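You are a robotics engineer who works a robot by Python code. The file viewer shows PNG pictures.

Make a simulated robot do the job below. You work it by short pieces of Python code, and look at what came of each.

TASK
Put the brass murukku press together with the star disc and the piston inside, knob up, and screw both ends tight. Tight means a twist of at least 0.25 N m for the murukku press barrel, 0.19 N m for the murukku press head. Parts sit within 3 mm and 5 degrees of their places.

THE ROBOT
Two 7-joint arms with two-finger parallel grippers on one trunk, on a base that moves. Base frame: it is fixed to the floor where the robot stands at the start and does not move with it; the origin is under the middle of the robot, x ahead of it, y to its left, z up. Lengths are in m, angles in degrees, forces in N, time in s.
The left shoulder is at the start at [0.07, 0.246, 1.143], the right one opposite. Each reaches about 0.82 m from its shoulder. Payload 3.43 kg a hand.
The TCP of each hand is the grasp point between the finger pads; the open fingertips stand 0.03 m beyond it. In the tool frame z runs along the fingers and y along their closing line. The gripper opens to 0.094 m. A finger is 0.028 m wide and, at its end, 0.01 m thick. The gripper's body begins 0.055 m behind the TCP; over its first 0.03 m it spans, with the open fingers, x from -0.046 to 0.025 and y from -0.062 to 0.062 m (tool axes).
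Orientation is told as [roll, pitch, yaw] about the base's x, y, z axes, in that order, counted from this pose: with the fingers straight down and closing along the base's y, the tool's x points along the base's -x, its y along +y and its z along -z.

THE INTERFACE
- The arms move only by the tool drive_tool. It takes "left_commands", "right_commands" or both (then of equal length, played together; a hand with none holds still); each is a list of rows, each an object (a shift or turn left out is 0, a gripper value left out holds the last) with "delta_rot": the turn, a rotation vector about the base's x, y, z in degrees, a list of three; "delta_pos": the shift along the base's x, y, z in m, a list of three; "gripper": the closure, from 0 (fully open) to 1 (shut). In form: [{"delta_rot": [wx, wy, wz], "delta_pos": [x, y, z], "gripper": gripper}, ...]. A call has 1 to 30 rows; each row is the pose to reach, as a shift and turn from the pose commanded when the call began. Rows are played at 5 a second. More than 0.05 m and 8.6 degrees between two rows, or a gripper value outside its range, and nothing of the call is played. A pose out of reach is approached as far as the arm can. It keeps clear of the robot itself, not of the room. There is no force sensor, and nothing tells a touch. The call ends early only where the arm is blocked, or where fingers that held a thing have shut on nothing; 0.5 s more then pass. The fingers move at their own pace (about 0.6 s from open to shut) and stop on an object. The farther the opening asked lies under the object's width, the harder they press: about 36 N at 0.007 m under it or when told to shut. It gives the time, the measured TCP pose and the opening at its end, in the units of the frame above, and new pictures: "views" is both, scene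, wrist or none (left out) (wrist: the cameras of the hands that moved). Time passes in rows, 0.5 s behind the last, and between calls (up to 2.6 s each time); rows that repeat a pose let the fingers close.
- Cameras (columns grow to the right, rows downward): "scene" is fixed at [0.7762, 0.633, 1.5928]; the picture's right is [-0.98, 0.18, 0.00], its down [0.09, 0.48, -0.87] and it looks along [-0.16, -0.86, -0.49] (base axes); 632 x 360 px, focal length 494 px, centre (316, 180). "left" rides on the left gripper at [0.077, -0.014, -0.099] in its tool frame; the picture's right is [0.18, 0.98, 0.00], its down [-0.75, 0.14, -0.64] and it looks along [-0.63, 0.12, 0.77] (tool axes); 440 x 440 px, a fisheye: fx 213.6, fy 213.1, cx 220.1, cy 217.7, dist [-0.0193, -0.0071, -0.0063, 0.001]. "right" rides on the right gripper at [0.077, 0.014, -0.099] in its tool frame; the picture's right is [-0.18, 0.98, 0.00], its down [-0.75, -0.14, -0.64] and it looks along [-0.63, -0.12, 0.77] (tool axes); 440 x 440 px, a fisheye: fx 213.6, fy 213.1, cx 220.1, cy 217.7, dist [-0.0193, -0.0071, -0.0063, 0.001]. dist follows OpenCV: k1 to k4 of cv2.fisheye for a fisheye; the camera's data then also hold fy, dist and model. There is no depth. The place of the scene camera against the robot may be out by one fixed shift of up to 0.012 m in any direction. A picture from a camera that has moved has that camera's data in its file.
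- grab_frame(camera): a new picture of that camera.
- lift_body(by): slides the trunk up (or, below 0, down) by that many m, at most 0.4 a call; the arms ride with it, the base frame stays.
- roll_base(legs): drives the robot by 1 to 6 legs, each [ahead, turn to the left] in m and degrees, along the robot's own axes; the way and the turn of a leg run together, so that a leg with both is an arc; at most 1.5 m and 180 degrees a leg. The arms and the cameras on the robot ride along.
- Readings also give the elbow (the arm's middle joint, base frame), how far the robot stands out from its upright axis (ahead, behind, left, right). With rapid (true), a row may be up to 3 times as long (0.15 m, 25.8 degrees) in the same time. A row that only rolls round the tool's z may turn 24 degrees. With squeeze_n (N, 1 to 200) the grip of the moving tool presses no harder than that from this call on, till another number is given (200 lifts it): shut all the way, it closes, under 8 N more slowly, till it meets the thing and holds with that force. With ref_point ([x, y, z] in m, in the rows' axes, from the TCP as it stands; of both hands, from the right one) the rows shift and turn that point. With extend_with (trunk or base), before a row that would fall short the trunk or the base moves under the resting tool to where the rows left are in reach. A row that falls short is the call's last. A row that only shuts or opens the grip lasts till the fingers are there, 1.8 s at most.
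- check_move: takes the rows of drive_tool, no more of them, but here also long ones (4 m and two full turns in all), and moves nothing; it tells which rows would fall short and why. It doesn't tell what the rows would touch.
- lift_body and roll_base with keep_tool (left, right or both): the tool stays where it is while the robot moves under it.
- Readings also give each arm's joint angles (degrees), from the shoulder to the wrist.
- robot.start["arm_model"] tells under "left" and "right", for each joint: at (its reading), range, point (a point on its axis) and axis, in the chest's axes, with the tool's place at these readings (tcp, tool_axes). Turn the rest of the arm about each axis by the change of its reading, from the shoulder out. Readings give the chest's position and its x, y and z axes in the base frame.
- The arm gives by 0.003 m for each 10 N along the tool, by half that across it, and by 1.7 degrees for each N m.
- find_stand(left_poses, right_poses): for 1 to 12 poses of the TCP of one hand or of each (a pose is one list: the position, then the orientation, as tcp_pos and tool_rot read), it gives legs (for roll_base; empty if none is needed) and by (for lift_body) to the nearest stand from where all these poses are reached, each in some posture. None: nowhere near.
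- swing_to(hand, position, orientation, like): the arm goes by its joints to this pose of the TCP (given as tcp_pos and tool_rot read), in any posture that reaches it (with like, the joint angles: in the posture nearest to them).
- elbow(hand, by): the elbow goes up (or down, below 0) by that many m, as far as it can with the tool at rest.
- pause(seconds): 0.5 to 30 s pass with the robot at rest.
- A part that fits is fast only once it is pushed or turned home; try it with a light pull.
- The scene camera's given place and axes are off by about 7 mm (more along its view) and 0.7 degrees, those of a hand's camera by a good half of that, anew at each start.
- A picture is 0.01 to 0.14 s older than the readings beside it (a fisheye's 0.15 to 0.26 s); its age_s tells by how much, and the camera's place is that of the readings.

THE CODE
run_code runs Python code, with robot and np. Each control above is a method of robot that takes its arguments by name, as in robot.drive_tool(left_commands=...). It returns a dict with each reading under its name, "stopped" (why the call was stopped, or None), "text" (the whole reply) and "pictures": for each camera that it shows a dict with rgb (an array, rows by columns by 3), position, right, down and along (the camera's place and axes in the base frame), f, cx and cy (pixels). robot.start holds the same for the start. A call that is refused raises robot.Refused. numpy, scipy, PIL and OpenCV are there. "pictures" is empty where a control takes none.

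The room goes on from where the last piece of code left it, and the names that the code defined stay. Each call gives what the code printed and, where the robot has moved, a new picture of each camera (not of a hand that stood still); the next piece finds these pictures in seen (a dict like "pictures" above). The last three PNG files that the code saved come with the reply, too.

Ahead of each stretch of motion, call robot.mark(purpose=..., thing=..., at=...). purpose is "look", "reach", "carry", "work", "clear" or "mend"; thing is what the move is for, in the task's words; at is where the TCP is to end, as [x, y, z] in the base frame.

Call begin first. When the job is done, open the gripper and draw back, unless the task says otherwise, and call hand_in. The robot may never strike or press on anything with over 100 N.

Request:
begin()

```text
The code runs in /workdir/runs/start0.
t: 0.0
left_tcp_pos: [0.4851, -0.0083, 1.1187]
left_tool_rot: [0.0, -0.1, 0.0]
left_width: 0.0942
left_joint angles: [150.3, -5.3, 38.6, 81.0, 10.3, -86.5, 66.3]
left_elbow: [0.2332, 0.2008, 1.3819]
right_tcp_pos: [0.3569, -0.4859, 1.1351]
right_tool_rot: [0.1, -0.1, -0.1]
right_width: 0.094
right_joint angles: [169.6, -4.3, -45.8, 108.6, 34.0, -79.9, -26.6]
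right_elbow: [0.142, -0.2454, 1.4245]
trunk travel left (down, up): [-0.723, 0.117]
robot x, y, heading: [0.0007, 0.0006, -0.1]
stands out: [0.542, 0.272, 0.309, 0.547]
chest position: [0.0007, -0.0012, 1.1441]
chest axes: [[1.0, 0.0, -0.0001], [0.0, 1.0, 0.0001], [0.0001, -0.0001, 1.0]]
at 0 s; pictures: scene, right, left
```

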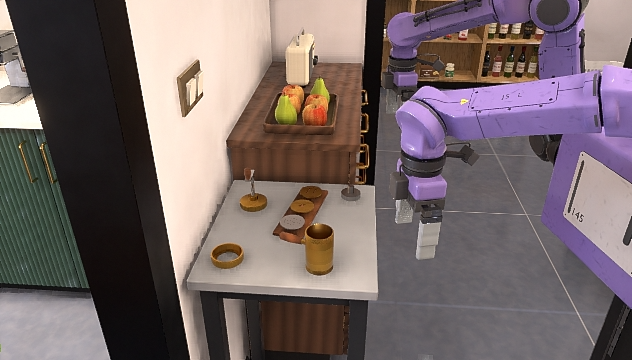

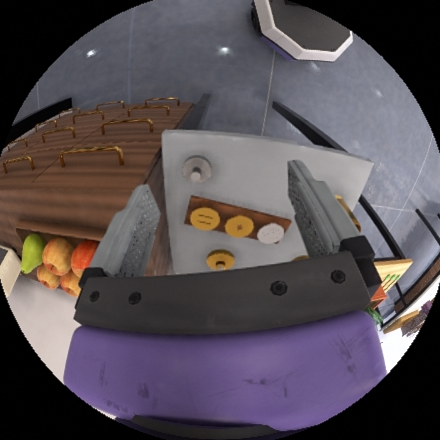

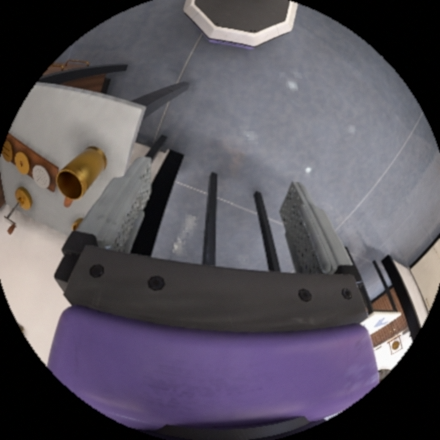

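```python
import cv2, os, json
from PIL import Image
print(os.getcwd(), os.listdir('.'))
S=robot.start
print(S.keys())
for k,v in S['pictures'].items():
    print(k,{a:(b if a!='rgb' else b.shape) for a,b in v.items()})
print(S['arm_model'])
def crop(p,box,s,name):
    im=Image.fromarray(p['rgb'] if isinstance(p,dict) else p).crop(box)
    im=im.resize((int(im.width*s),int(im.height*s)),Image.BICUBIC); im.save(name)
P0=S['pictures']
crop(P0['scene'],(180,150,400,310),5,'a.png')
crop(P0['right'],(150,120,380,290),5,'b.png')
crop(P0['left'],(0,100,150,260),6,'c.png')
```

```text
/workdir/runs/start0 ['now.json', '.link', '.new', '.mark', '.shown', 'printed.txt', 'pics']
dict_keys(['stopped', 'text', 't', 'left_tcp_pos', 'left_tool_rot', 'left_width', 'left_joint angles', 'left_elbow', 'right_tcp_pos', 'right_tool_rot', 'right_width', 'right_joint angles', 'right_elbow', 'trunk travel left (down, up)', 'robot x, y, heading', 'stands out', 'chest position', 'chest axes', 'pictures', 'arm_model'])
scene {'position': array([0.7762, 0.633 , 1.5928]), 'right': array([-0.9838,  0.1791,  0.    ]), 'down': array([ 0.0869,  0.4772, -0.8745]), 'along': array([-0.1567, -0.8603, -0.4851]), 'f': 494.5, 'cx': 316.0, 'cy': 180.0, 'age_s': 0.133, 'rgb': (360, 632, 3)}
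right {'position': array([ 0.2782, -0.4697,  1.2334]), 'right': array([0.1856, 0.9826, 0.0014]), 'down': array([ 0.7536, -0.1432,  0.6416]), 'along': array([ 0.6306, -0.118 , -0.767 ]), 'f': 213.6, 'cx': 220.1, 'cy': 217.7, 'fy': 213.1, 'dist': array([-0.0193, -0.0071, -0.0063,  0.001 ]), 'model': 'fisheye', 'age_s': 0.213, 'rgb': (440, 440, 3)}
left {'position': array([ 0.4082, -0.0238,  1.2169]), 'right': array([-1.837e-01,  9.830e-01, -2.000e-04]), 'down': array([0.7535, 0.141 , 0.6422]), 'along': array([ 0.6314,  0.1179, -0.7665]), 'f': 213.6, 'cx': 220.1, 'cy': 217.7, 'fy': 213.1, 'dist': array([-0.0193, -0.0071, -0.0063,  0.001 ]), 'model': 'fisheye', 'age_s': 0.213, 'rgb': (440, 440, 3)}
{'left': {'at': [150.31, -5.31, 38.57, 80.97, 10.27, -86.48, 66.27], 'range': [[-66.0, 170.0], [-23.0, 147.0], [-147.0, 147.0], [2.0, 144.0], [-164.0, 164.0], [-164.0, 164.0], [-172.0, 172.0]], 'point': [[0.0699, 0.1772, 0.0001], [0.0699, 0.2464, 0.0], [0.1127, 0.2384, 0.0752], [0.2319, 0.2013, 0.2375], [0.3204, 0.1343, 0.2332], [0.4842, -0.0085, 0.1659], [0.4842, -0.0085, 0.1109]], 'axis': [[0.0, -1.0, 0.0001], [-0.8688, 0.0001, 0.4953], [-0.4931, 0.0923, -0.865], [0.5775, 0.7784, -0.2461], [-0.72, 0.6277, 0.296], [-0.7928, -0.3484, 0.5002], [-0.0001, 0.0003, 1.0]], 'slides': [False, False, False, False, False, False, False], 'tcp': [0.4842, -0.0085, -0.0241], 'tool_axes': [[-1.0, 0.0, -0.0001], [0.0, 1.0, -0.0003], [0.0001, -0.0003, -1.0]]}, 'right': {'at': [169.6, -4.29, -45.78, 108.57, 34.0, -79.88, -26.62], 'range': [[-66.0, 170.0], [-23.0, 147.0], [-147.0, 147.0], [2.0, 144.0], [-164.0, 164.0], [-164.0, 164.0], [-172.0, 172.0]], 'point': [[0.0699, -0.1769, 0.0001], [0.0699, -0.2461, 0.0001], [0.0855, -0.2396, 0.0853], [0.1426, -0.2456, 0.2819], [0.2187, -0.3253, 0.268], [0.3556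, -0.4848, 0.1812], [0.3556, -0.4848, 0.1262]], 'axis': [[0.0, -1.0, 0.0001], [0.9836, 0.0, -0.1804], [0.1799, 0.075, 0.9808], [0.6955, 0.6954, -0.1807], [0.6021, -0.7013, -0.3816], [-0.388, -0.7743, -0.5], [0.0002, -0.0003, -1.0]], 'slides': [False, False, False, False, False, False, False], 'tcp': [0.3556, -0.4849, -0.0088], 'tool_axes': [[-1.0, 0.0, -0.0002], [0.0, 1.0, -0.0003], [0.0002, -0.0003, -1.0]]}}
at 0 s; pictures: a.png, b.png, c.png
```

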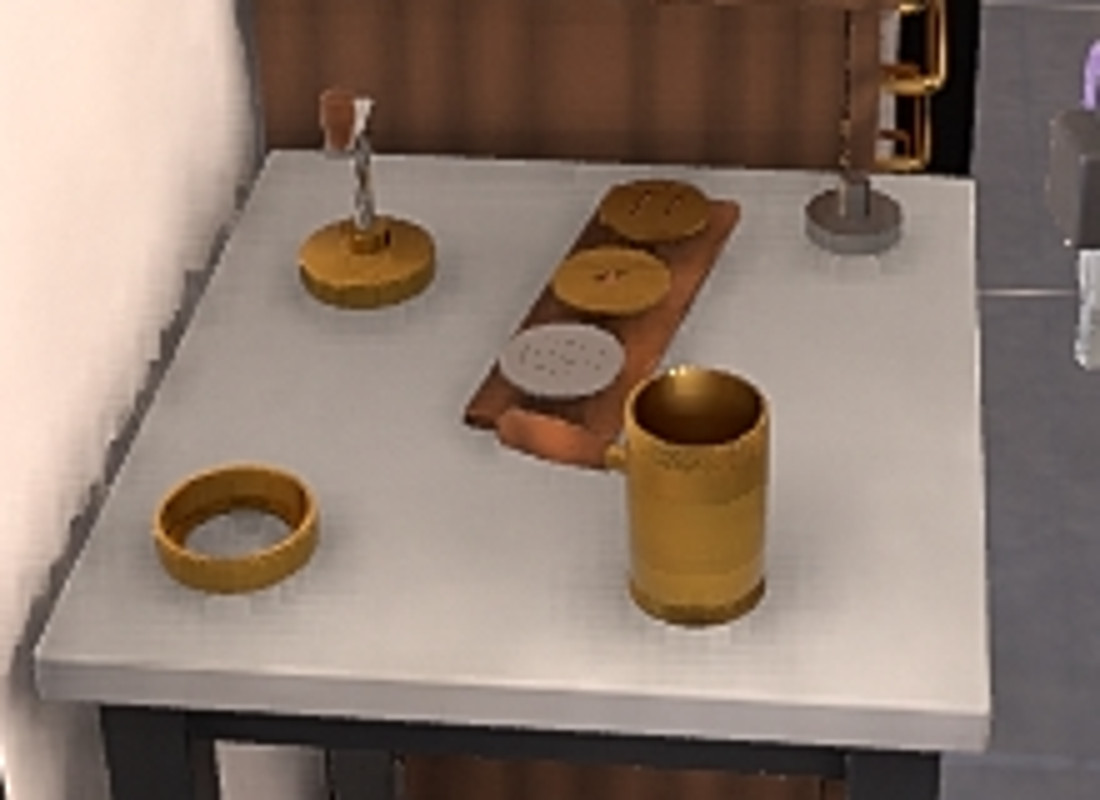

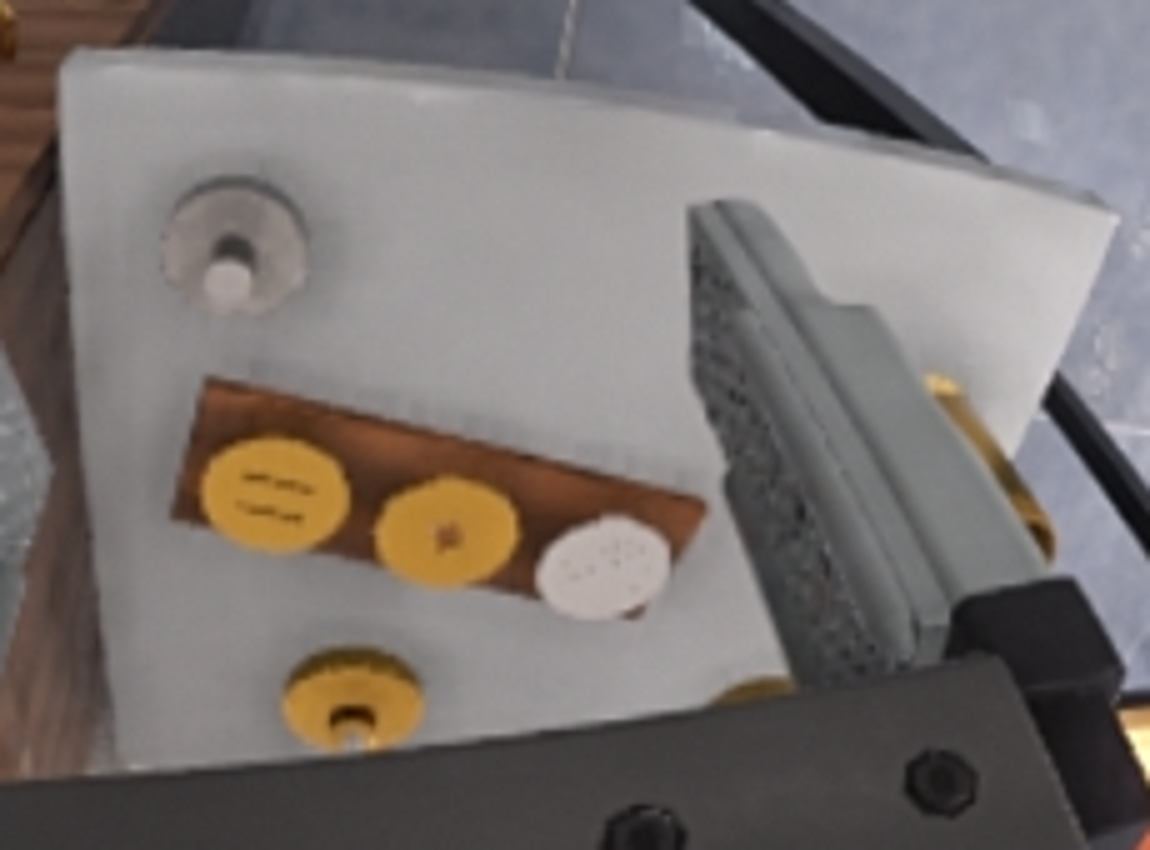

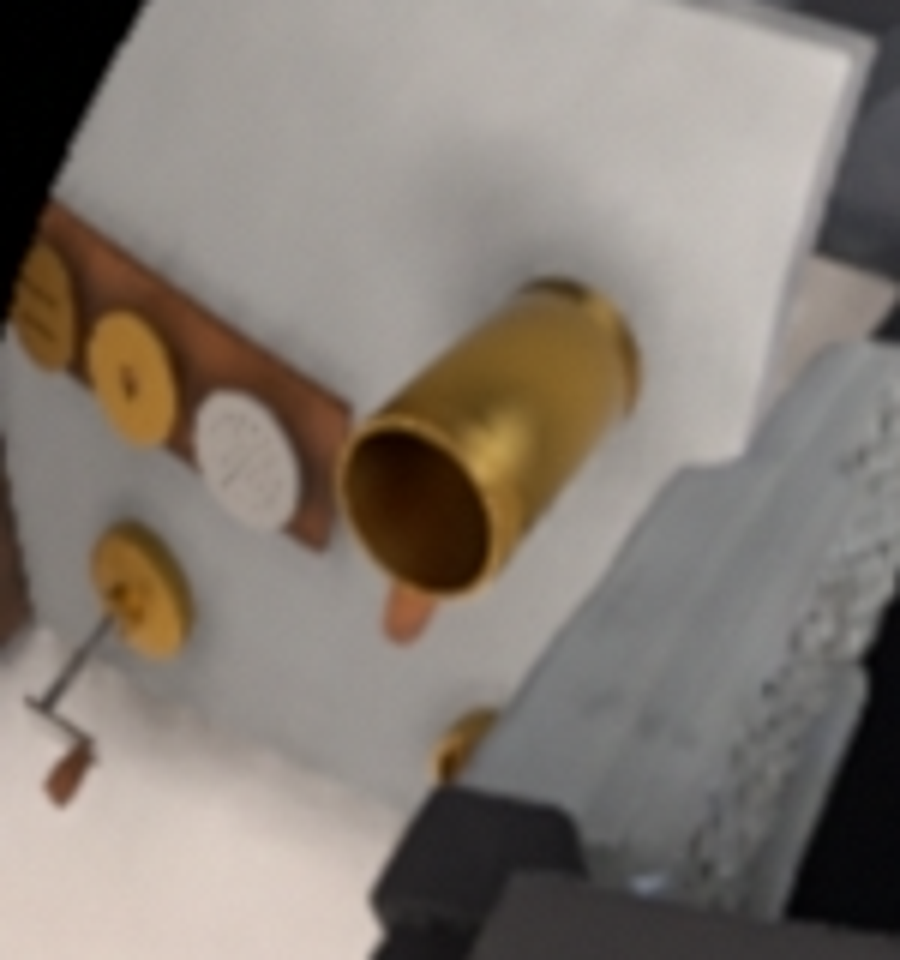

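```python
from scipy.spatial.transform import Rotation as Rot
from scipy.optimize import least_squares
def ray(p,u,v):
    if p.get('model')=='fisheye':
        x=(u-p['cx'])/p['f']; y=(v-p['cy'])/p['fy']
        td=np.hypot(x,y); k=p['dist']; th=td
        for _ in range(20):
            th=td/(1+k[0]*th**2+k[1]*th**4+k[2]*th**6+k[3]*th**8)
        s=np.sin(th)/max(td,1e-9)
        d=np.array([x*s,y*s,np.cos(th)])
    else:
        d=np.array([(u-p['cx'])/p['f'],(v-p['cy'])/p['f'],1.0])
    w=d[0]*np.array(p['right'])+d[1]*np.array(p['down'])+d[2]*np.array(p['along'])
    return np.array(p['position']),w/np.linalg.norm(w)
def proj(p,X):
    X=np.atleast_2d(X)-np.array(p['position'])
    x=X@np.array(p['right']);y=X@np.array(p['down']);z=X@np.array(p['along'])
    if p.get('model')=='fisheye':
        r=np.hypot(x,y); th=np.arctan2(r,z);k=p['dist']
        td=th*(1+k[0]*th**2+k[1]*th**4+k[2]*th**6+k[3]*th**8)
        s=td/np.maximum(r,1e-9)
        return np.stack([p['cx']+p['f']*x*s,p['cy']+p['fy']*y*s],1)
    return np.stack([p['cx']+p['f']*x/z,p['cy']+p['f']*y/z],1)
def onz(p,u,v,z):
    o,d=ray(p,u,v); return o+d*(z-o[2])/d[2]
def tri(obs):
    A=np.zeros((3,3));b=np.zeros(3);R=[]
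    for p,u,v in obs:
        o,d=ray(p,u,v);M=np.eye(3)-np.outer(d,d);A+=M;b+=M@o;R.append((o,M))
    X=np.linalg.solve(A,b)
    return X,[round(float(np.linalg.norm(M@(X-o))),4) for o,M in R]
np.set_printoptions(precision=4,suppress=True)
sc=lambda u,v:(P0['scene'],180+u/5-.5,150+v/5-.5)
rt=lambda u,v:(P0['right'],150+u/5-.5,120+v/5-.5)
lf=lambda u,v:(P0['left'],0+u/6-.5,100+v/6-.5)
for n,o in dict(star=[sc(611,278),rt(448,536),lf(130,382)],sieve=[sc(562,358),rt(603,568),lf(247,461)],slot=[sc(655,208),rt(275,495)],
  cornerNL=[sc(989,714),rt(1117,215),lf(850,58)],cornerNR=[sc(975,180),rt(62,68)],cornerFR=[sc(268,152),rt(120,770)],
  barreltop=[sc(697,407),lf(418,507)],boardNL=[rt(706,508),lf(349,410)],headboss=[sc(368,232),rt(352,722),lf(122,603)]).items():
    print(n,*tri(o))
    if len(o)==3: print('   ',tri(o[1:]),tri(o[:2]))
```

```text
star [ 0.6068 -0.4894  0.8797] [0.0068, 0.0036, 0.0033]
    (array([ 0.6047, -0.4872,  0.8778]), [0.0, 0.0]) (array([ 0.6073, -0.4896,  0.8816]), [0.0051, 0.0051])
sieve [ 0.6433 -0.4188  0.8779] [0.0072, 0.0035, 0.0039]
    (array([ 0.6416, -0.4167,  0.8753]), [0.0002, 0.0002]) (array([ 0.6436, -0.4195,  0.8802]), [0.0053, 0.0053])
slot [ 0.5707 -0.5611  0.8801] [0.0055, 0.0055]
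cornerNL [ 0.4931 -0.1496  0.8552] [0.0055, 0.0022, 0.0034]
    (array([ 0.4913, -0.1477,  0.8538]), [0.0005, 0.0005]) (array([ 0.4941, -0.151 ,  0.8562]), [0.0038, 0.0038])
cornerNR [ 0.3708 -0.5964  0.8605] [0.0043, 0.0043]
cornerFR [ 0.7877 -0.7146  0.8563] [0.0025, 0.0025]
barreltop [ 0.6044 -0.2608  0.9518] [0.0056, 0.0056]
boardNL [ 0.6255 -0.3622  0.8601] [0.0014, 0.0014]
headboss [ 0.7328 -0.5582  0.8797] [0.0083, 0.0038, 0.0049]
    (array([ 0.7294, -0.5549,  0.8779]), [0.0009, 0.0009]) (array([ 0.7337, -0.5579,  0.8824]), [0.006, 0.006])
at 0 s; pictures: none, as the robot has not moved
```

```python
crop(P0['scene'],(205,235,255,275),20,'a.png')
crop(P0['scene'],(270,210,345,285),14,'b.png')
crop(P0['scene'],(230,160,370,235),9,'c.png')
```

```text
at 0 s; pictures: a.png, b.png, c.png
```

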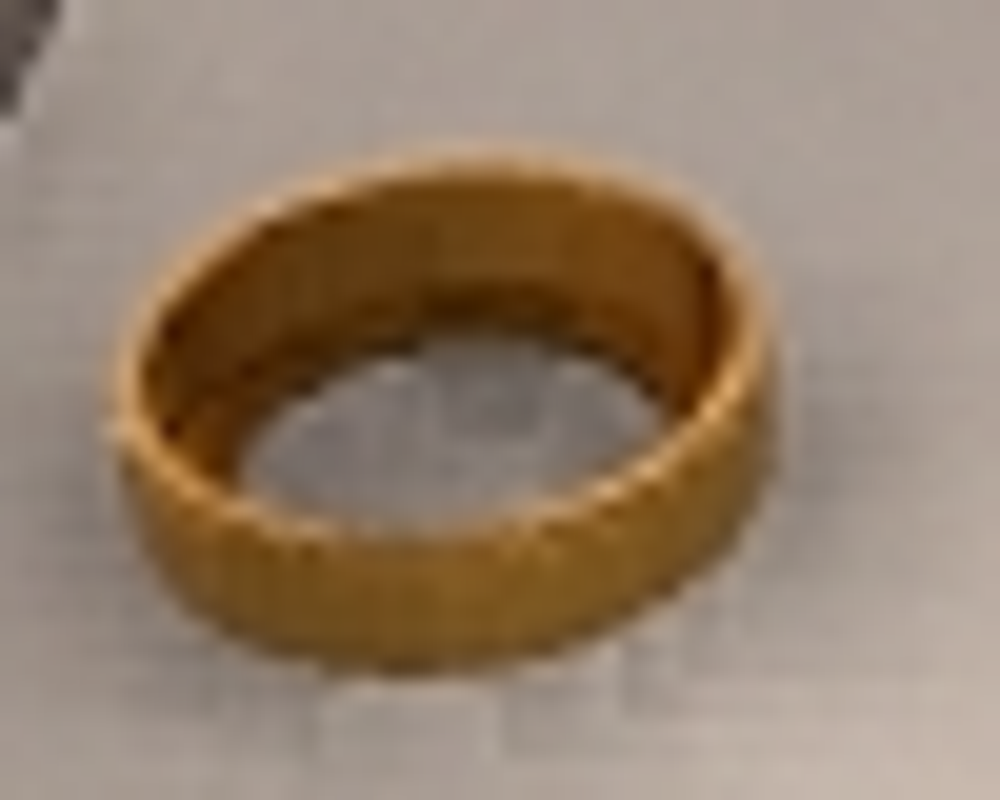

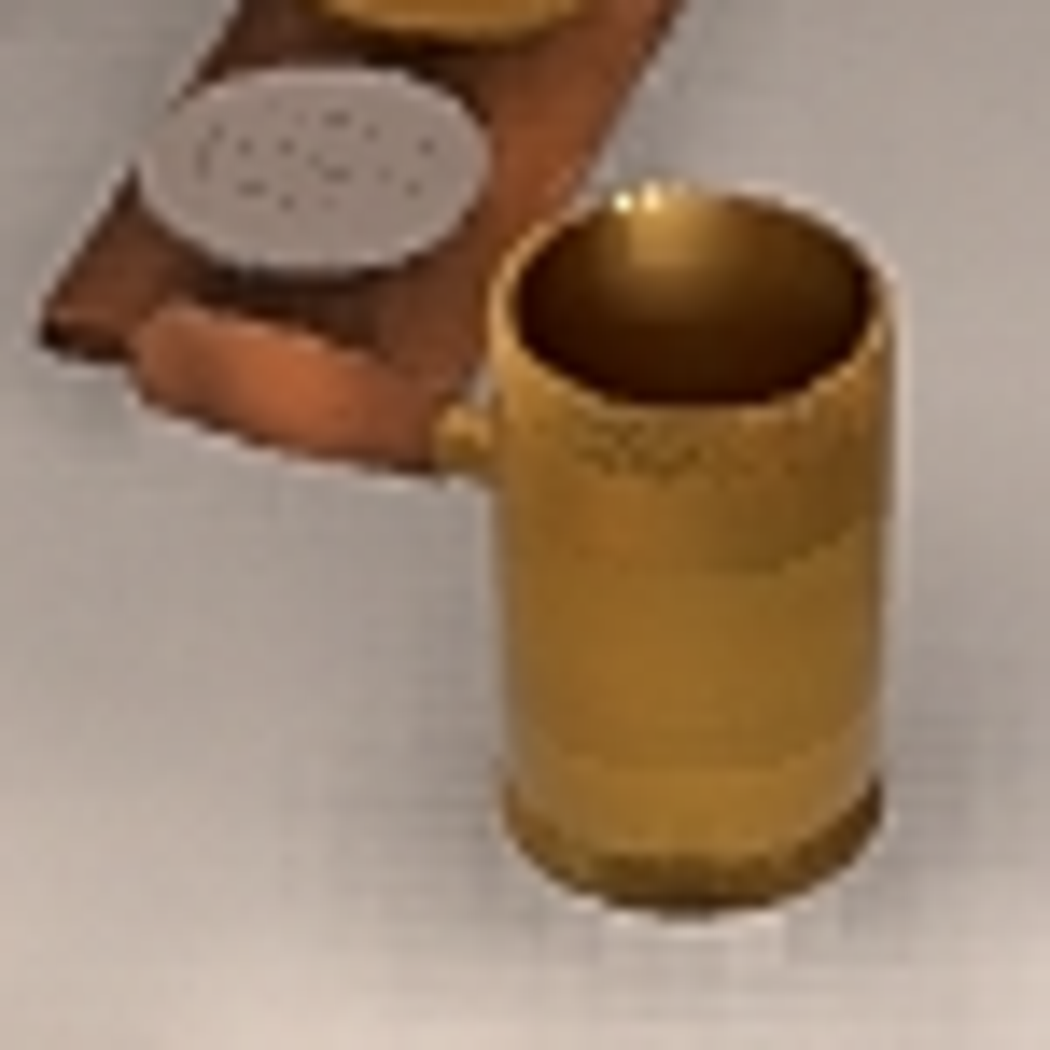

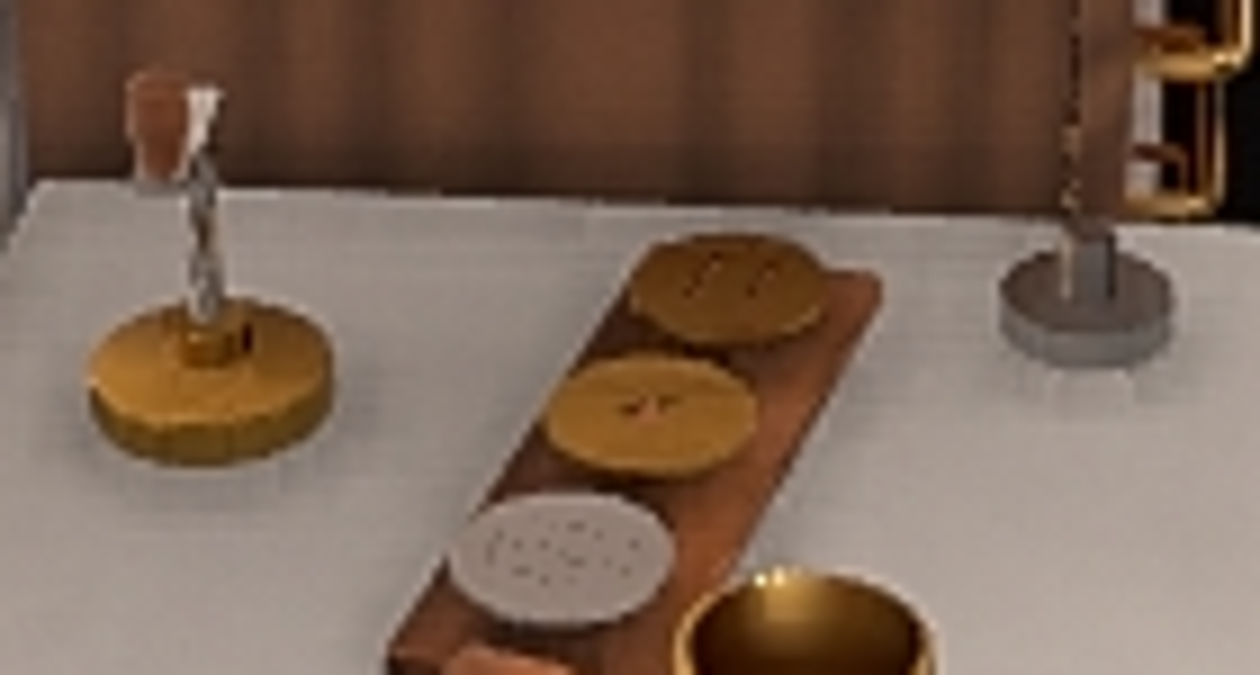

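```python
pts=dict(star=[sc(611,278),rt(448,534),lf(132,380)],sieve=[sc(562,358),rt(603,568),lf(247,461)],slot=[sc(655,208),rt(275,495)],
  cornerNL=[sc(989,714),rt(1117,215),lf(850,58)],cornerNR=[sc(975,180),rt(62,68)],cornerFR=[sc(268,152),rt(120,770)],
  barreltop=[sc(697,405),lf(420,507)],boardNL=[rt(706,508),lf(349,410)],piston=[sc(853,212),rt(235,252)])
def adj(p,d):
    q=dict(p); R=Rot.from_rotvec(d[3:]).as_matrix()
    q['position']=np.array(p['position'])+d[:3]
    for k in('right','down','along'): q[k]=R@np.array(p[k])
    return q
names=list(pts)
cn={id(P0[k]):i for i,k in enumerate(['scene','right','left'])}
def res(x):
    C=[adj(P0[k],x[6*i:6*i+6]) for i,k in enumerate(['scene','right','left'])]
    r=[]
    for j,n in enumerate(names):
        X=x[18+3*j:21+3*j]
        for p,u,v in pts[n]:
            r+=list((proj(C[cn[id(p)]],X)[0]-[u,v])/0.5)
    for i,s in enumerate([1,.55,.55]):
        r+=list(x[6*i:6*i+3]/(.005*s))+list(x[6*i+3:6*i+6]/(np.radians(.45)*s))
    Z={n:x[20+3*j] for j,n in enumerate(names)}
    r+=[(Z['cornerNL']-Z['cornerNR'])/.001,(Z['cornerNL']-Z['cornerFR'])/.001,(Z['star']-Z['sieve'])/.0005,(Z['star']-Z['slot'])/.0005]
    return np.array(r)
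x0=np.concatenate([np.zeros(18)]+[tri(pts[n])[0] for n in names])
o=least_squares(res,x0,x_scale=.001)
print(o.cost); 
for i in range(3): print(o.x[6*i:6*i+3],np.degrees(o.x[6*i+3:6*i+6]))
for j,n in enumerate(names): print(n,o.x[18+3*j:21+3*j])
dS=o.x[:6].copy()
C0={k:adj(P0[k],o.x[6*i:6*i+6]) for i,k in enumerate(['scene','right','left'])}
def fitc(p,uv,z):
    X=np.array([onz(p,u,v,z) for u,v in uv])
    f=lambda c:np.hypot(X[:,0]-c[0],X[:,1]-c[1])-c[2]
    o=least_squares(f,[X[:,0].mean(),X[:,1].mean(),.03]); return o.x,round(float(np.std(o.fun)),5)
def cc(box,s,l): return [(box[0]+u/s-.5,box[1]+v/s-.5) for u,v in l]
s=C0['scene']
print('ring top',fitc(s,cc((205,235),20,[(112,410),(200,245),(450,148),(680,200),(775,320),(700,450),(420,545),(200,510)]),.872))
print('ring in',fitc(s,cc((205,235),20,[(140,390),(230,255),(450,175),(660,215),(738,320),(660,440),(420,522),(220,485)]),.872))
print('ring bot',fitc(s,cc((205,235),20,[(140,540),(220,630),(420,678),(600,635),(720,550),(778,430)]),.853))
print('bar top',fitc(s,cc((270,210),14,[(490,300),(560,215),(700,182),(830,215),(895,300),(830,395),(700,420),(550,385)]),.949))
print('bar in',fitc(s,cc((270,210),14,[(513,300),(570,228),(700,195),(820,230),(872,300),(820,378),(700,405),(570,378)]),.949))
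print('bar bot',fitc(s,cc((270,210),14,[(500,800),(560,880),(700,918),(830,875),(888,800)]),.853))
print('sieve',fitc(s,cc((270,210),14,[(138,175),(200,92),(320,63),(440,88),(492,160),(430,243),(310,272),(190,245)]),.877))
print('star',fitc(s,cc((230,160),9,[(545,415),(580,370),(655,353),(725,370),(758,412),(720,460),(650,475),(580,460)]),.877))
print('head top',fitc(s,cc((230,160),9,[(88,375),(130,322),(230,298),(300,315),(335,360),(290,412),(200,432),(120,415)]),.870))
print('head bot',fitc(s,cc((230,160),9,[(92,410),(130,452),(205,467),(290,445),(335,395)]),.853))
print('pist top',fitc(s,cc((230,160),9,[(998,292),(1030,257),(1140,260),(1175,297),(1140,332),(1085,340),(1025,327)]),.866))
print('pist bot',fitc(s,cc((230,160),9,[(998,322),(1030,357),(1085,370),(1140,360),(1173,325)]),.853))
print('handle tip',tri([(s,*cc((270,210),14,[(135,355)])[0]),(C0['left'],*lf(400,640)[1:])]))
print('crank top',tri([(s,*cc((230,160),9,[(205,97)])[0]),(C0['left'],*lf(42,707)[1:])]))
print('knob top',tri([(s,*cc((230,160),9,[(157,80)])[0]),(C0['left'],*lf(58,798)[1:])]))
print('knob bot',tri([(s,*cc((230,160),9,[(162,178)])[0]),(C0['left'],*lf(85,750)[1:])]))
print('FL',onz(s,*sc(36,655)[1:],.853))
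```

```text
7.436335880658076
[-0.0044  0.0023 -0.0033] [ 0.199  -0.0742 -0.1152]
[ 0.0008 -0.0012 -0.0008] [ 0.0726  0.1458 -0.0306]
[0.0005 0.0005 0.0018] [ 0.0932 -0.0774 -0.1708]
star [ 0.6046 -0.4885  0.8755]
sieve [ 0.6413 -0.4178  0.8754]
slot [ 0.5675 -0.5594  0.8754]
cornerNL [ 0.4925 -0.1476  0.8513]
cornerNR [ 0.3682 -0.5971  0.8515]
cornerFR [ 0.7835 -0.7126  0.8514]
barreltop [ 0.6012 -0.2549  0.9522]
boardNL [ 0.6258 -0.3633  0.8593]
piston [ 0.4536 -0.5494  0.8655]
ring top (array([ 0.8101, -0.3233,  0.0383]), 0.0007)
ring in (array([ 0.8102, -0.3232,  0.0339]), 0.00064)
ring bot (array([ 0.8103, -0.3238,  0.0376]), 0.00056)
bar top (array([ 0.6002, -0.2596,  0.0327]), 0.00045)
bar in (array([ 0.6004, -0.2596,  0.0288]), 0.0004)
bar bot (array([ 0.601 , -0.2556,  0.0322]), 0.00048)
sieve (array([ 0.6413, -0.4148,  0.0334]), 0.00064)
star (array([ 0.6045, -0.4858,  0.0332]), 0.00086)
head top (array([ 0.7318, -0.5496,  0.0385]), 0.00065)
head bot (array([ 0.732 , -0.5558,  0.0375]), 0.00048)
pist top (array([ 0.4546, -0.5483,  0.0284]), 0.00027)
pist bot (array([ 0.4535, -0.5514,  0.028 ]), 0.00032)
handle tip (array([ 0.686 , -0.3112,  0.9151]), [0.0018, 0.0018])
crank top (array([ 0.7281, -0.5523,  0.9586]), [0.0027, 0.0027])
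knob top (array([ 0.7429, -0.5105,  0.9908]), [0.0002, 0.0002])
knob bot (array([ 0.7435, -0.5151,  0.9585]), [0.0023, 0.0023])
FL [ 0.9017 -0.259   0.853 ]
at 0 s; pictures: none, as the robot has not moved
```

```python
from PIL import ImageDraw
def view(p,box,s,name,curves=(),dots=()):
    im=Image.fromarray(p['rgb']).crop(box); im=im.resize((int(im.width*s),int(im.height*s)),Image.BICUBIC)
    d=ImageDraw.Draw(im)
    T=lambda X:[((u+.5-box[0])*s,(v+.5-box[1])*s) for u,v in proj(p,X)]
    for c in curves: d.line(T(c),fill=(0,255,0),width=1)
    for c in dots:
        for u,v in T(c): d.ellipse([u-1.5,v-1.5,u+1.5,v+1.5],fill=(255,0,0))
    im.save(name)
R0=np.diag([-1.,1,-1])
def Rof(rpy): return Rot.from_euler('xyz',rpy,degrees=True).as_matrix()@R0
def rpyof(R): return Rot.from_matrix(R@R0.T).as_euler('xyz',degrees=True)
def boxl(x,y,z):
    L=[]
    for zz in z: L.append(np.array([[x[0],y[0],zz],[x[1],y[0],zz],[x[1],y[1],zz],[x[0],y[1],zz],[x[0],y[0],zz]]))
    for xx in x:
        for yy in y: L.append(np.array([[xx,yy,z[0]],[xx,yy,z[1]]]))
    return L
G=boxl((-.046,.025),(-.062,.062),(-.085,-.055))+boxl((-.014,.014),(.047,.057),(-.055,.03))+boxl((-.014,.014),(-.057,-.047),(-.055,.03))
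tl=np.array(S['left_tcp_pos']);Rl=Rof(S['left_tool_rot'])
view(C0['scene'],(380,120,500,270),7,'a.png',[g@Rl.T+tl for g in G],[np.array([[.077,-.014,-.099],[0,0,0],[0,0,-.19]])@Rl.T+tl])
crop(P0['scene'],(380,120,500,270),7,'b.png')
view(P0['left'],(0,0,440,440),2.4,'c.png',[np.concatenate([np.linspace(g[i],g[i+1],10) for i in range(len(g)-1)])@Rl.T+tl for g in G])
```

```text
at 0 s; pictures: a.png, b.png, c.png
```

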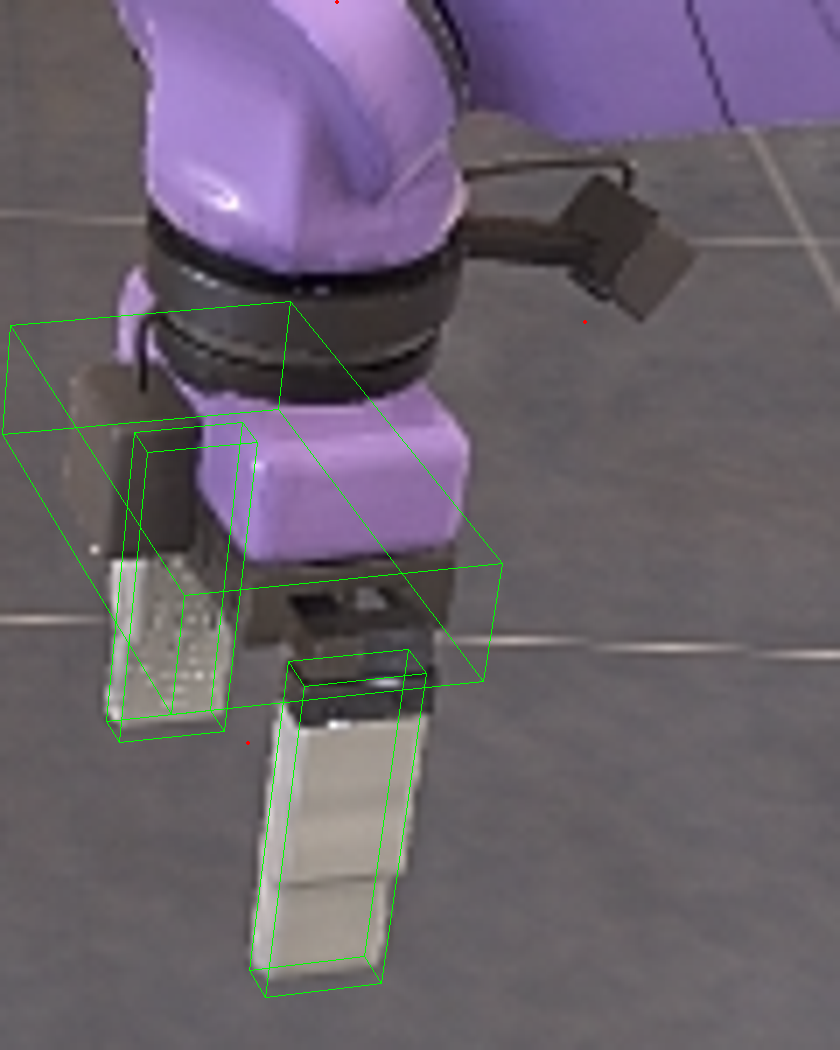

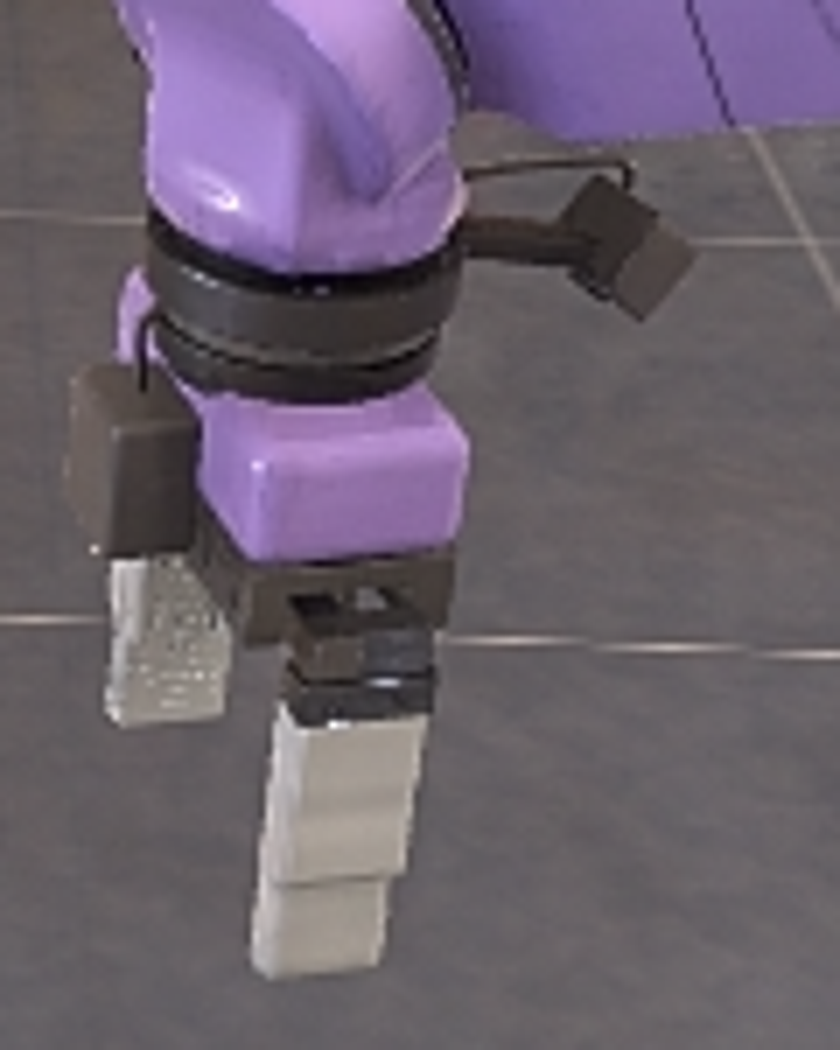

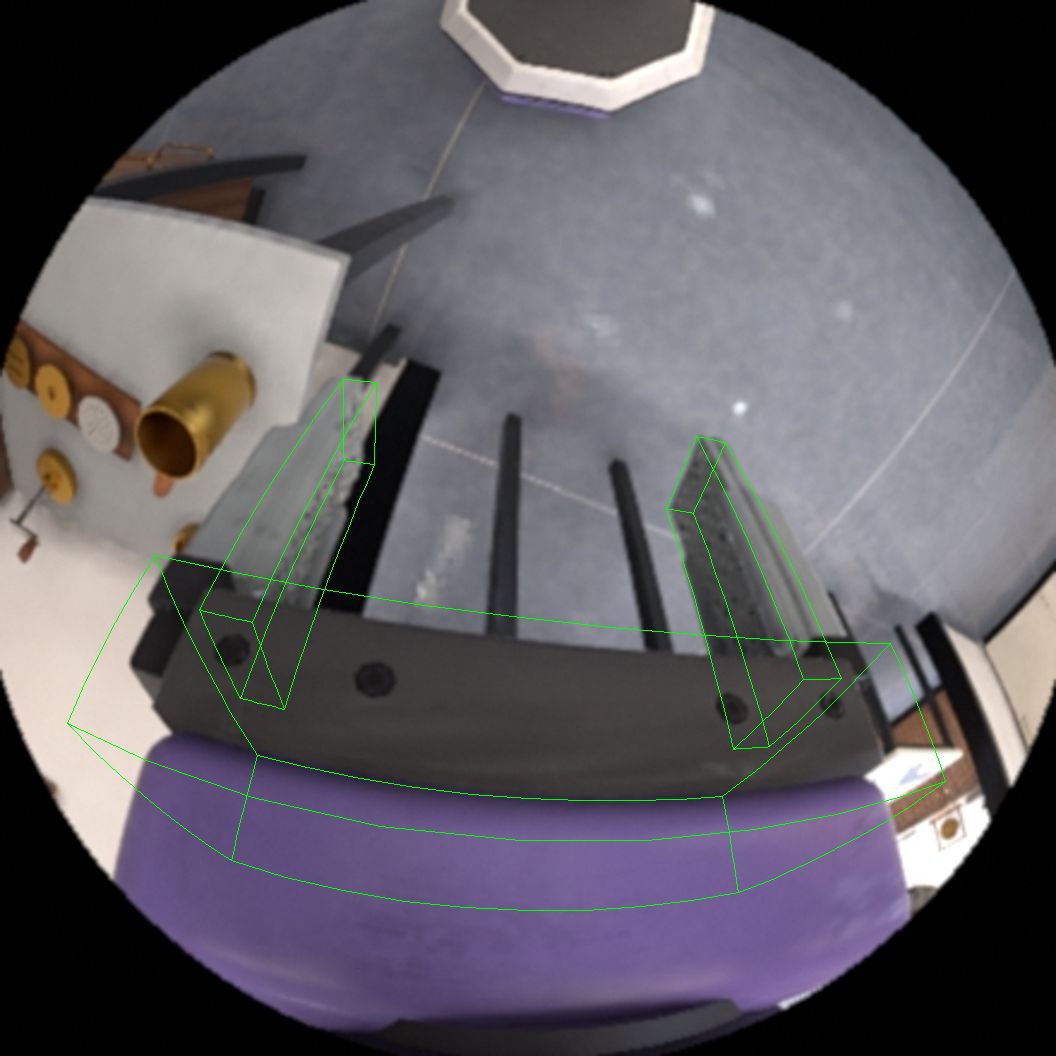

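```python
NL=np.array([0.4925,-0.1476,0]); ang=np.radians(-15.4)
nv=np.array([np.cos(ang),np.sin(ang),0]); tv=np.array([-np.sin(ang),np.cos(ang),0]); ez=np.array([0,0,1.])
ZT=0.8515
def ab(X): X=np.array(X); return np.array([(X-NL)@nv,(X-NL)@tv,X[2]])
def AB(a,b,z): return NL+a*nv+b*tv+z*ez
L=C0['left']
for n,(u,v) in dict(pillar1=(408,360),pillar2=(440,372),wall=(335,345),bar1=(513,417),bar2=(615,462),leg=(450,203),leg2=(392,328),leg3=(303,160)).items():
    print(n,ab(onz(L,u/2.4-.5,v/2.4-.5,0)))
print('base front',onz(L,555/2.4,108/2.4,0.1),onz(L,555/2.4,105/2.4,0.25))
print('dresser corner',ab(onz(C0['scene'],227,140,0.93)),ab(onz(C0['scene'],359,145,0.93)))
AM=S['arm_model']
def fk(side,q,full=False):
    m=AM[side]; R=np.eye(3); t=np.zeros(3); P=[]
    for i in range(7):
        a=np.array(m['axis'][i]);a=a/np.linalg.norm(a); p=np.array(m['point'][i])
        P.append(R@p+t)
        Ri=Rot.from_rotvec(a*np.radians(q[i]-m['at'][i])).as_matrix()
        t=t+R@(p-Ri@p); R=R@Ri
    T=R@np.array(m['tcp'])+t; Rt=R@np.array(m['tool_axes']).T
    return (T,Rt,P) if full else (T,Rt)
def ik(side,T,Rt,q0,chest,hd):
    Rc=Rot.from_euler('z',hd,degrees=True).as_matrix(); T=Rc.T@(T-chest); Rt=Rc.T@Rt
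    rg=np.array(AM[side]['range']); q0=np.clip(q0,rg[:,0]+.5,rg[:,1]-.5)
    def f(q):
        t,R=fk(side,q); return np.r_[(t-T)*1000,np.degrees(Rot.from_matrix(R@Rt.T).as_rotvec())*3,(q-q0)*.02]
    o=least_squares(f,q0,bounds=(rg[:,0],rg[:,1])); return o.x,np.linalg.norm(o.fun[:6])
def Rside(yaw,phi): # fingers point to azimuth yaw, phi below level, camera on top
    return Rof([0,-(90-phi),yaw])
print(Rside(0,0))
W=AB(.24,-.05,ZT)
chest=AB(-.33,0.0,1.143); print(chest,W)
ring=np.array([.810,-.325,ZT]);head=np.array([.731,-.556,ZT])
def sp(c,yaw,phi,h,back=.018): R=Rside(yaw,phi); return c+h*ez-R[:,2]*back,R
Lp=[sp(ring,-60,55,.12),sp(ring,-75,50,.018),sp(W,-90,50,.018),sp(W,-90,25,.018),sp(W,-90,3,.016)]
q=np.array(S['left_joint angles'])
for T,R in Lp:
    q,e=ik('left',T,R,q,chest,-15.4); print('L',np.round(q),round(e,2))
Rp=[(np.array([.6046,-.4885,.903]),Rof([0,0,62])),(W+.052*ez,Rof([0,0,75])),(np.array([.601,-.256,.94]),Rof([0,0,130])),(W+.1*ez,Rof([0,0,130])),(W+.1*ez,Rof([0,0,0])),(W+.1*ez,Rof([0,0,-150])),(np.array([.4536,-.55,.9]),Rof([0,0,-60])),sp(head,0,30,.018),sp(W,0,30,.11),sp(W,50,30,.11),sp(W,100,30,.11),sp(W,120,30,.11),sp(W,50,30,.11),sp(W,-20,30,.11)]
q=np.array(S['right_joint angles'])
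for T,R in Rp:
    q,e=ik('right',T,R,q,chest,-15.4); print('R',np.round(q),round(e,2))
print(robot.find_stand(left_poses=[list(T)+list(rpyof(R)) for T,R in Lp],right_poses=[list(T)+list(rpyof(R)) for T,R in Rp[:11]])['text'])
```

```text
pillar1 [0.4489 0.0258 0.    ]
pillar2 [0.4479 0.1153 0.    ]
wall [ 0.4808 -0.1733  0.    ]
bar1 [0.4902 0.3425 0.    ]
bar2 [ 0.4937  0.6648 -0.    ]
leg [ 0.0308 -0.0306  0.    ]
leg2 [ 0.3809 -0.043  -0.    ]
leg3 [ 0.0352 -0.4173  0.    ]
base front [0.2581 0.0046 0.1   ] [ 0.2722 -0.0003  0.25  ]
dresser corner [ 0.4695 -0.5816  0.93  ] [ 0.0491 -0.5799  0.93  ]
[[-0.  0.  1.]
 [ 0.  1.  0.]
 [-1.  0. -0.]]
[ 0.1743 -0.06    1.143 ] [ 0.7106 -0.2595  0.8515]
L [113.  -7.  41.  53. -22. -40.   3.] 0.02
L [ 94.  -2.  52.  46. -24. -36. -28.] 0.01
L [104.  16.  51.  83. -32. -27. -36.] 0.01
L [ 75.  32.  80.  85. -30. -21. -68.] 0.02
L [ 45.  29. 111.  77. -14. -36. -98.] 0.02
R [136.   1.  -7.  96.  19. -47. -76.] 0.01
R [126. -22.   7.  72.  25. -60. -58.] 0.01
R [ 145.   -6.   24.  105.   -1.  -48. -100.] 0.01
R [129.  -9.  22.  73.   4. -67. -98.] 0.01
R [132. -23.   6.  73.  31. -67.  17.] 0.03
R [132. -23.   6.  73.  31. -67. 167.] 0.04
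R [158.  35. -14. 120. -35. -42.  67.] 0.03
R [121.  27.   2.  92. -59.  36.   1.] 0.03
R [148. -19.  18. 120.  -0.  41.  -9.] 0.03
R [136. -12.  -3. 104. -96.  68.  21.] 0.03
R [ 111.   -8.   -8.   54. -155.  115.   11.] 0.04
R [  88.  -10.  -40.   11. -164.  160.  -15.] 7.25
R [135. -23. -11. 104. -92.  79.  20.] 0.04
R [144. -17.  28. 114.  41.  51. -41.] 0.06
legs: [[0.0, 14.0], [0.6185, 0.0], [0.0, -74.0]]
by: 0.0
at 0 s; pictures: scene
```

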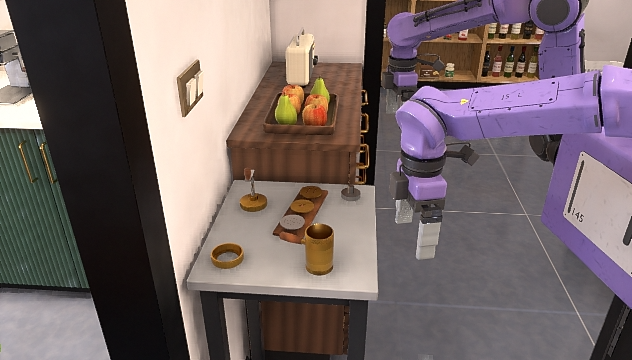

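```python
LOG=[]
def show(r):
    for k in ['stopped','t','left_tcp_pos','left_tool_rot','left_width','left_joint angles','right_tcp_pos','right_tool_rot','right_width','right_joint angles','left_elbow','right_elbow','robot x, y, heading','chest position']:
        if k in r: print(k,r[k],end='; ')
    print()
o_,d_=ray(C0['scene'],190,87); k=(0.465-(o_-NL)@nv)/(d_@nv); print('switch',ab(o_+k*d_))
robot.mark(purpose='reach',thing='star disc',at=[0.605,-0.488,0.903])
r=robot.roll_base(legs=[[0.205,-10]]); print(r['text']); LOG.append(r)
```

```text
switch [ 0.465  -0.294   1.2019]
t: 1.8
left_tcp_pos: [0.6753, -0.1099, 1.1204]
left_tool_rot: [0.0, -0.2, -10.0]
left_width: 0.0942
left_joint angles: [150.4, -5.3, 38.6, 81.1, 10.3, -86.4, 66.3]
left_elbow: [0.4682, 0.1411, 1.3791]
right_tcp_pos: [0.4661, -0.5561, 1.1354]
right_tool_rot: [-0.1, -0.2, -10.0]
right_width: 0.094
right_joint angles: [169.6, -4.3, -45.8, 108.6, 34.0, -79.8, -26.7]
right_elbow: [0.2996, -0.2841, 1.4249]
trunk travel left (down, up): [-0.723, 0.117]
robot x, y, heading: [0.2023, -0.0184, -10.3]
stands out: [0.538, 0.272, 0.309, 0.547]
chest position: [0.1999, -0.0162, 1.1433]
chest axes: [[0.9847, -0.174, 0.0027], [0.174, 0.9847, -0.0005], [-0.0026, 0.001, 1.0]]
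at 2 s; pictures: scene, right, left
```

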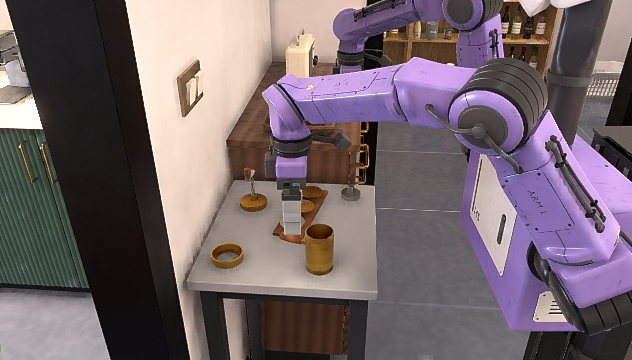

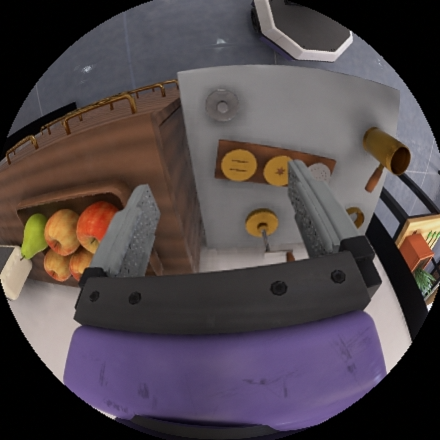

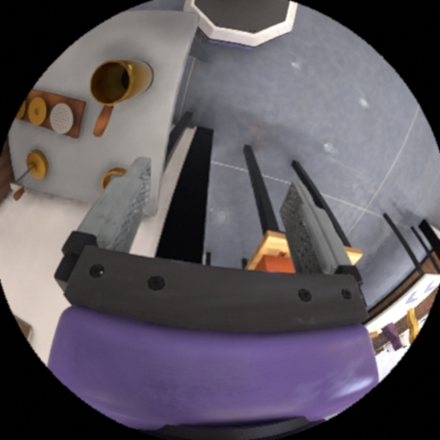

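```python
P1=dict(seen)
CAMT={'left':np.array([.077,-.014,-.099]),'right':np.array([.077,.014,-.099])}
CAMR={}
for sd in('left','right'):
    Rt=Rof([0,0,0]); p=P0[sd]; M=Rt.T@np.array([p['right'],p['down'],p['along']]).T
    u,_,vt=np.linalg.svd(M); CAMR[sd]=u@vt
def toolfromcam(sd,p):
    M=np.array([p['right'],p['down'],p['along']]).T; u,_,vt=np.linalg.svd(M); R=u@vt@CAMR[sd].T
    return np.array(p['position'])-R@CAMT[sd],R
BASE=np.array([.2006,-.0173]);HD=-10.0
def fkw(sd,r):
    Rc=Rot.from_euler('z',HD,degrees=True).as_matrix(); T,R=fk(sd,r[sd+'_joint angles'])
    return Rc@T+np.r_[BASE,r['chest position'][2]],Rc@R
for sd in('left','right'):
    T,R=toolfromcam(sd,P1[sd]); print(sd,T,rpyof(R),r[sd+'_tcp_pos'],fkw(sd,r)[0], toolfromcam(sd,P0[sd])[0])
g=robot.grab_frame(camera='right'); print(g['text']); print(g['pictures']['right']['position'],P1['right']['position'], np.abs(g['pictures']['right']['rgb'].astype(int)-P1['right']['rgb']).mean())
crop(P1['right'],(190,70,420,270),5,'a.png')
crop(P1['left'],(0,30,200,230),5,'b.png')
```

```text
left [ 0.6745 -0.1107  1.1198] [  0.0291  -0.1319 -10.0613] [0.6753, -0.1099, 1.1204] [ 0.6753 -0.1099  1.1192] [ 0.4852 -0.0098  1.1179]
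right [ 0.4661 -0.5558  1.1349] [-0.1425 -0.1452 -9.9881] [0.4661, -0.5561, 1.1354] [ 0.4666 -0.5567  1.1344] [ 0.3552 -0.4837  1.1344]
taken
[ 0.3925 -0.5284  1.2337] [ 0.3925 -0.5284  1.2337] 8.298565771349862
at 2 s; pictures: a.png, b.png
```

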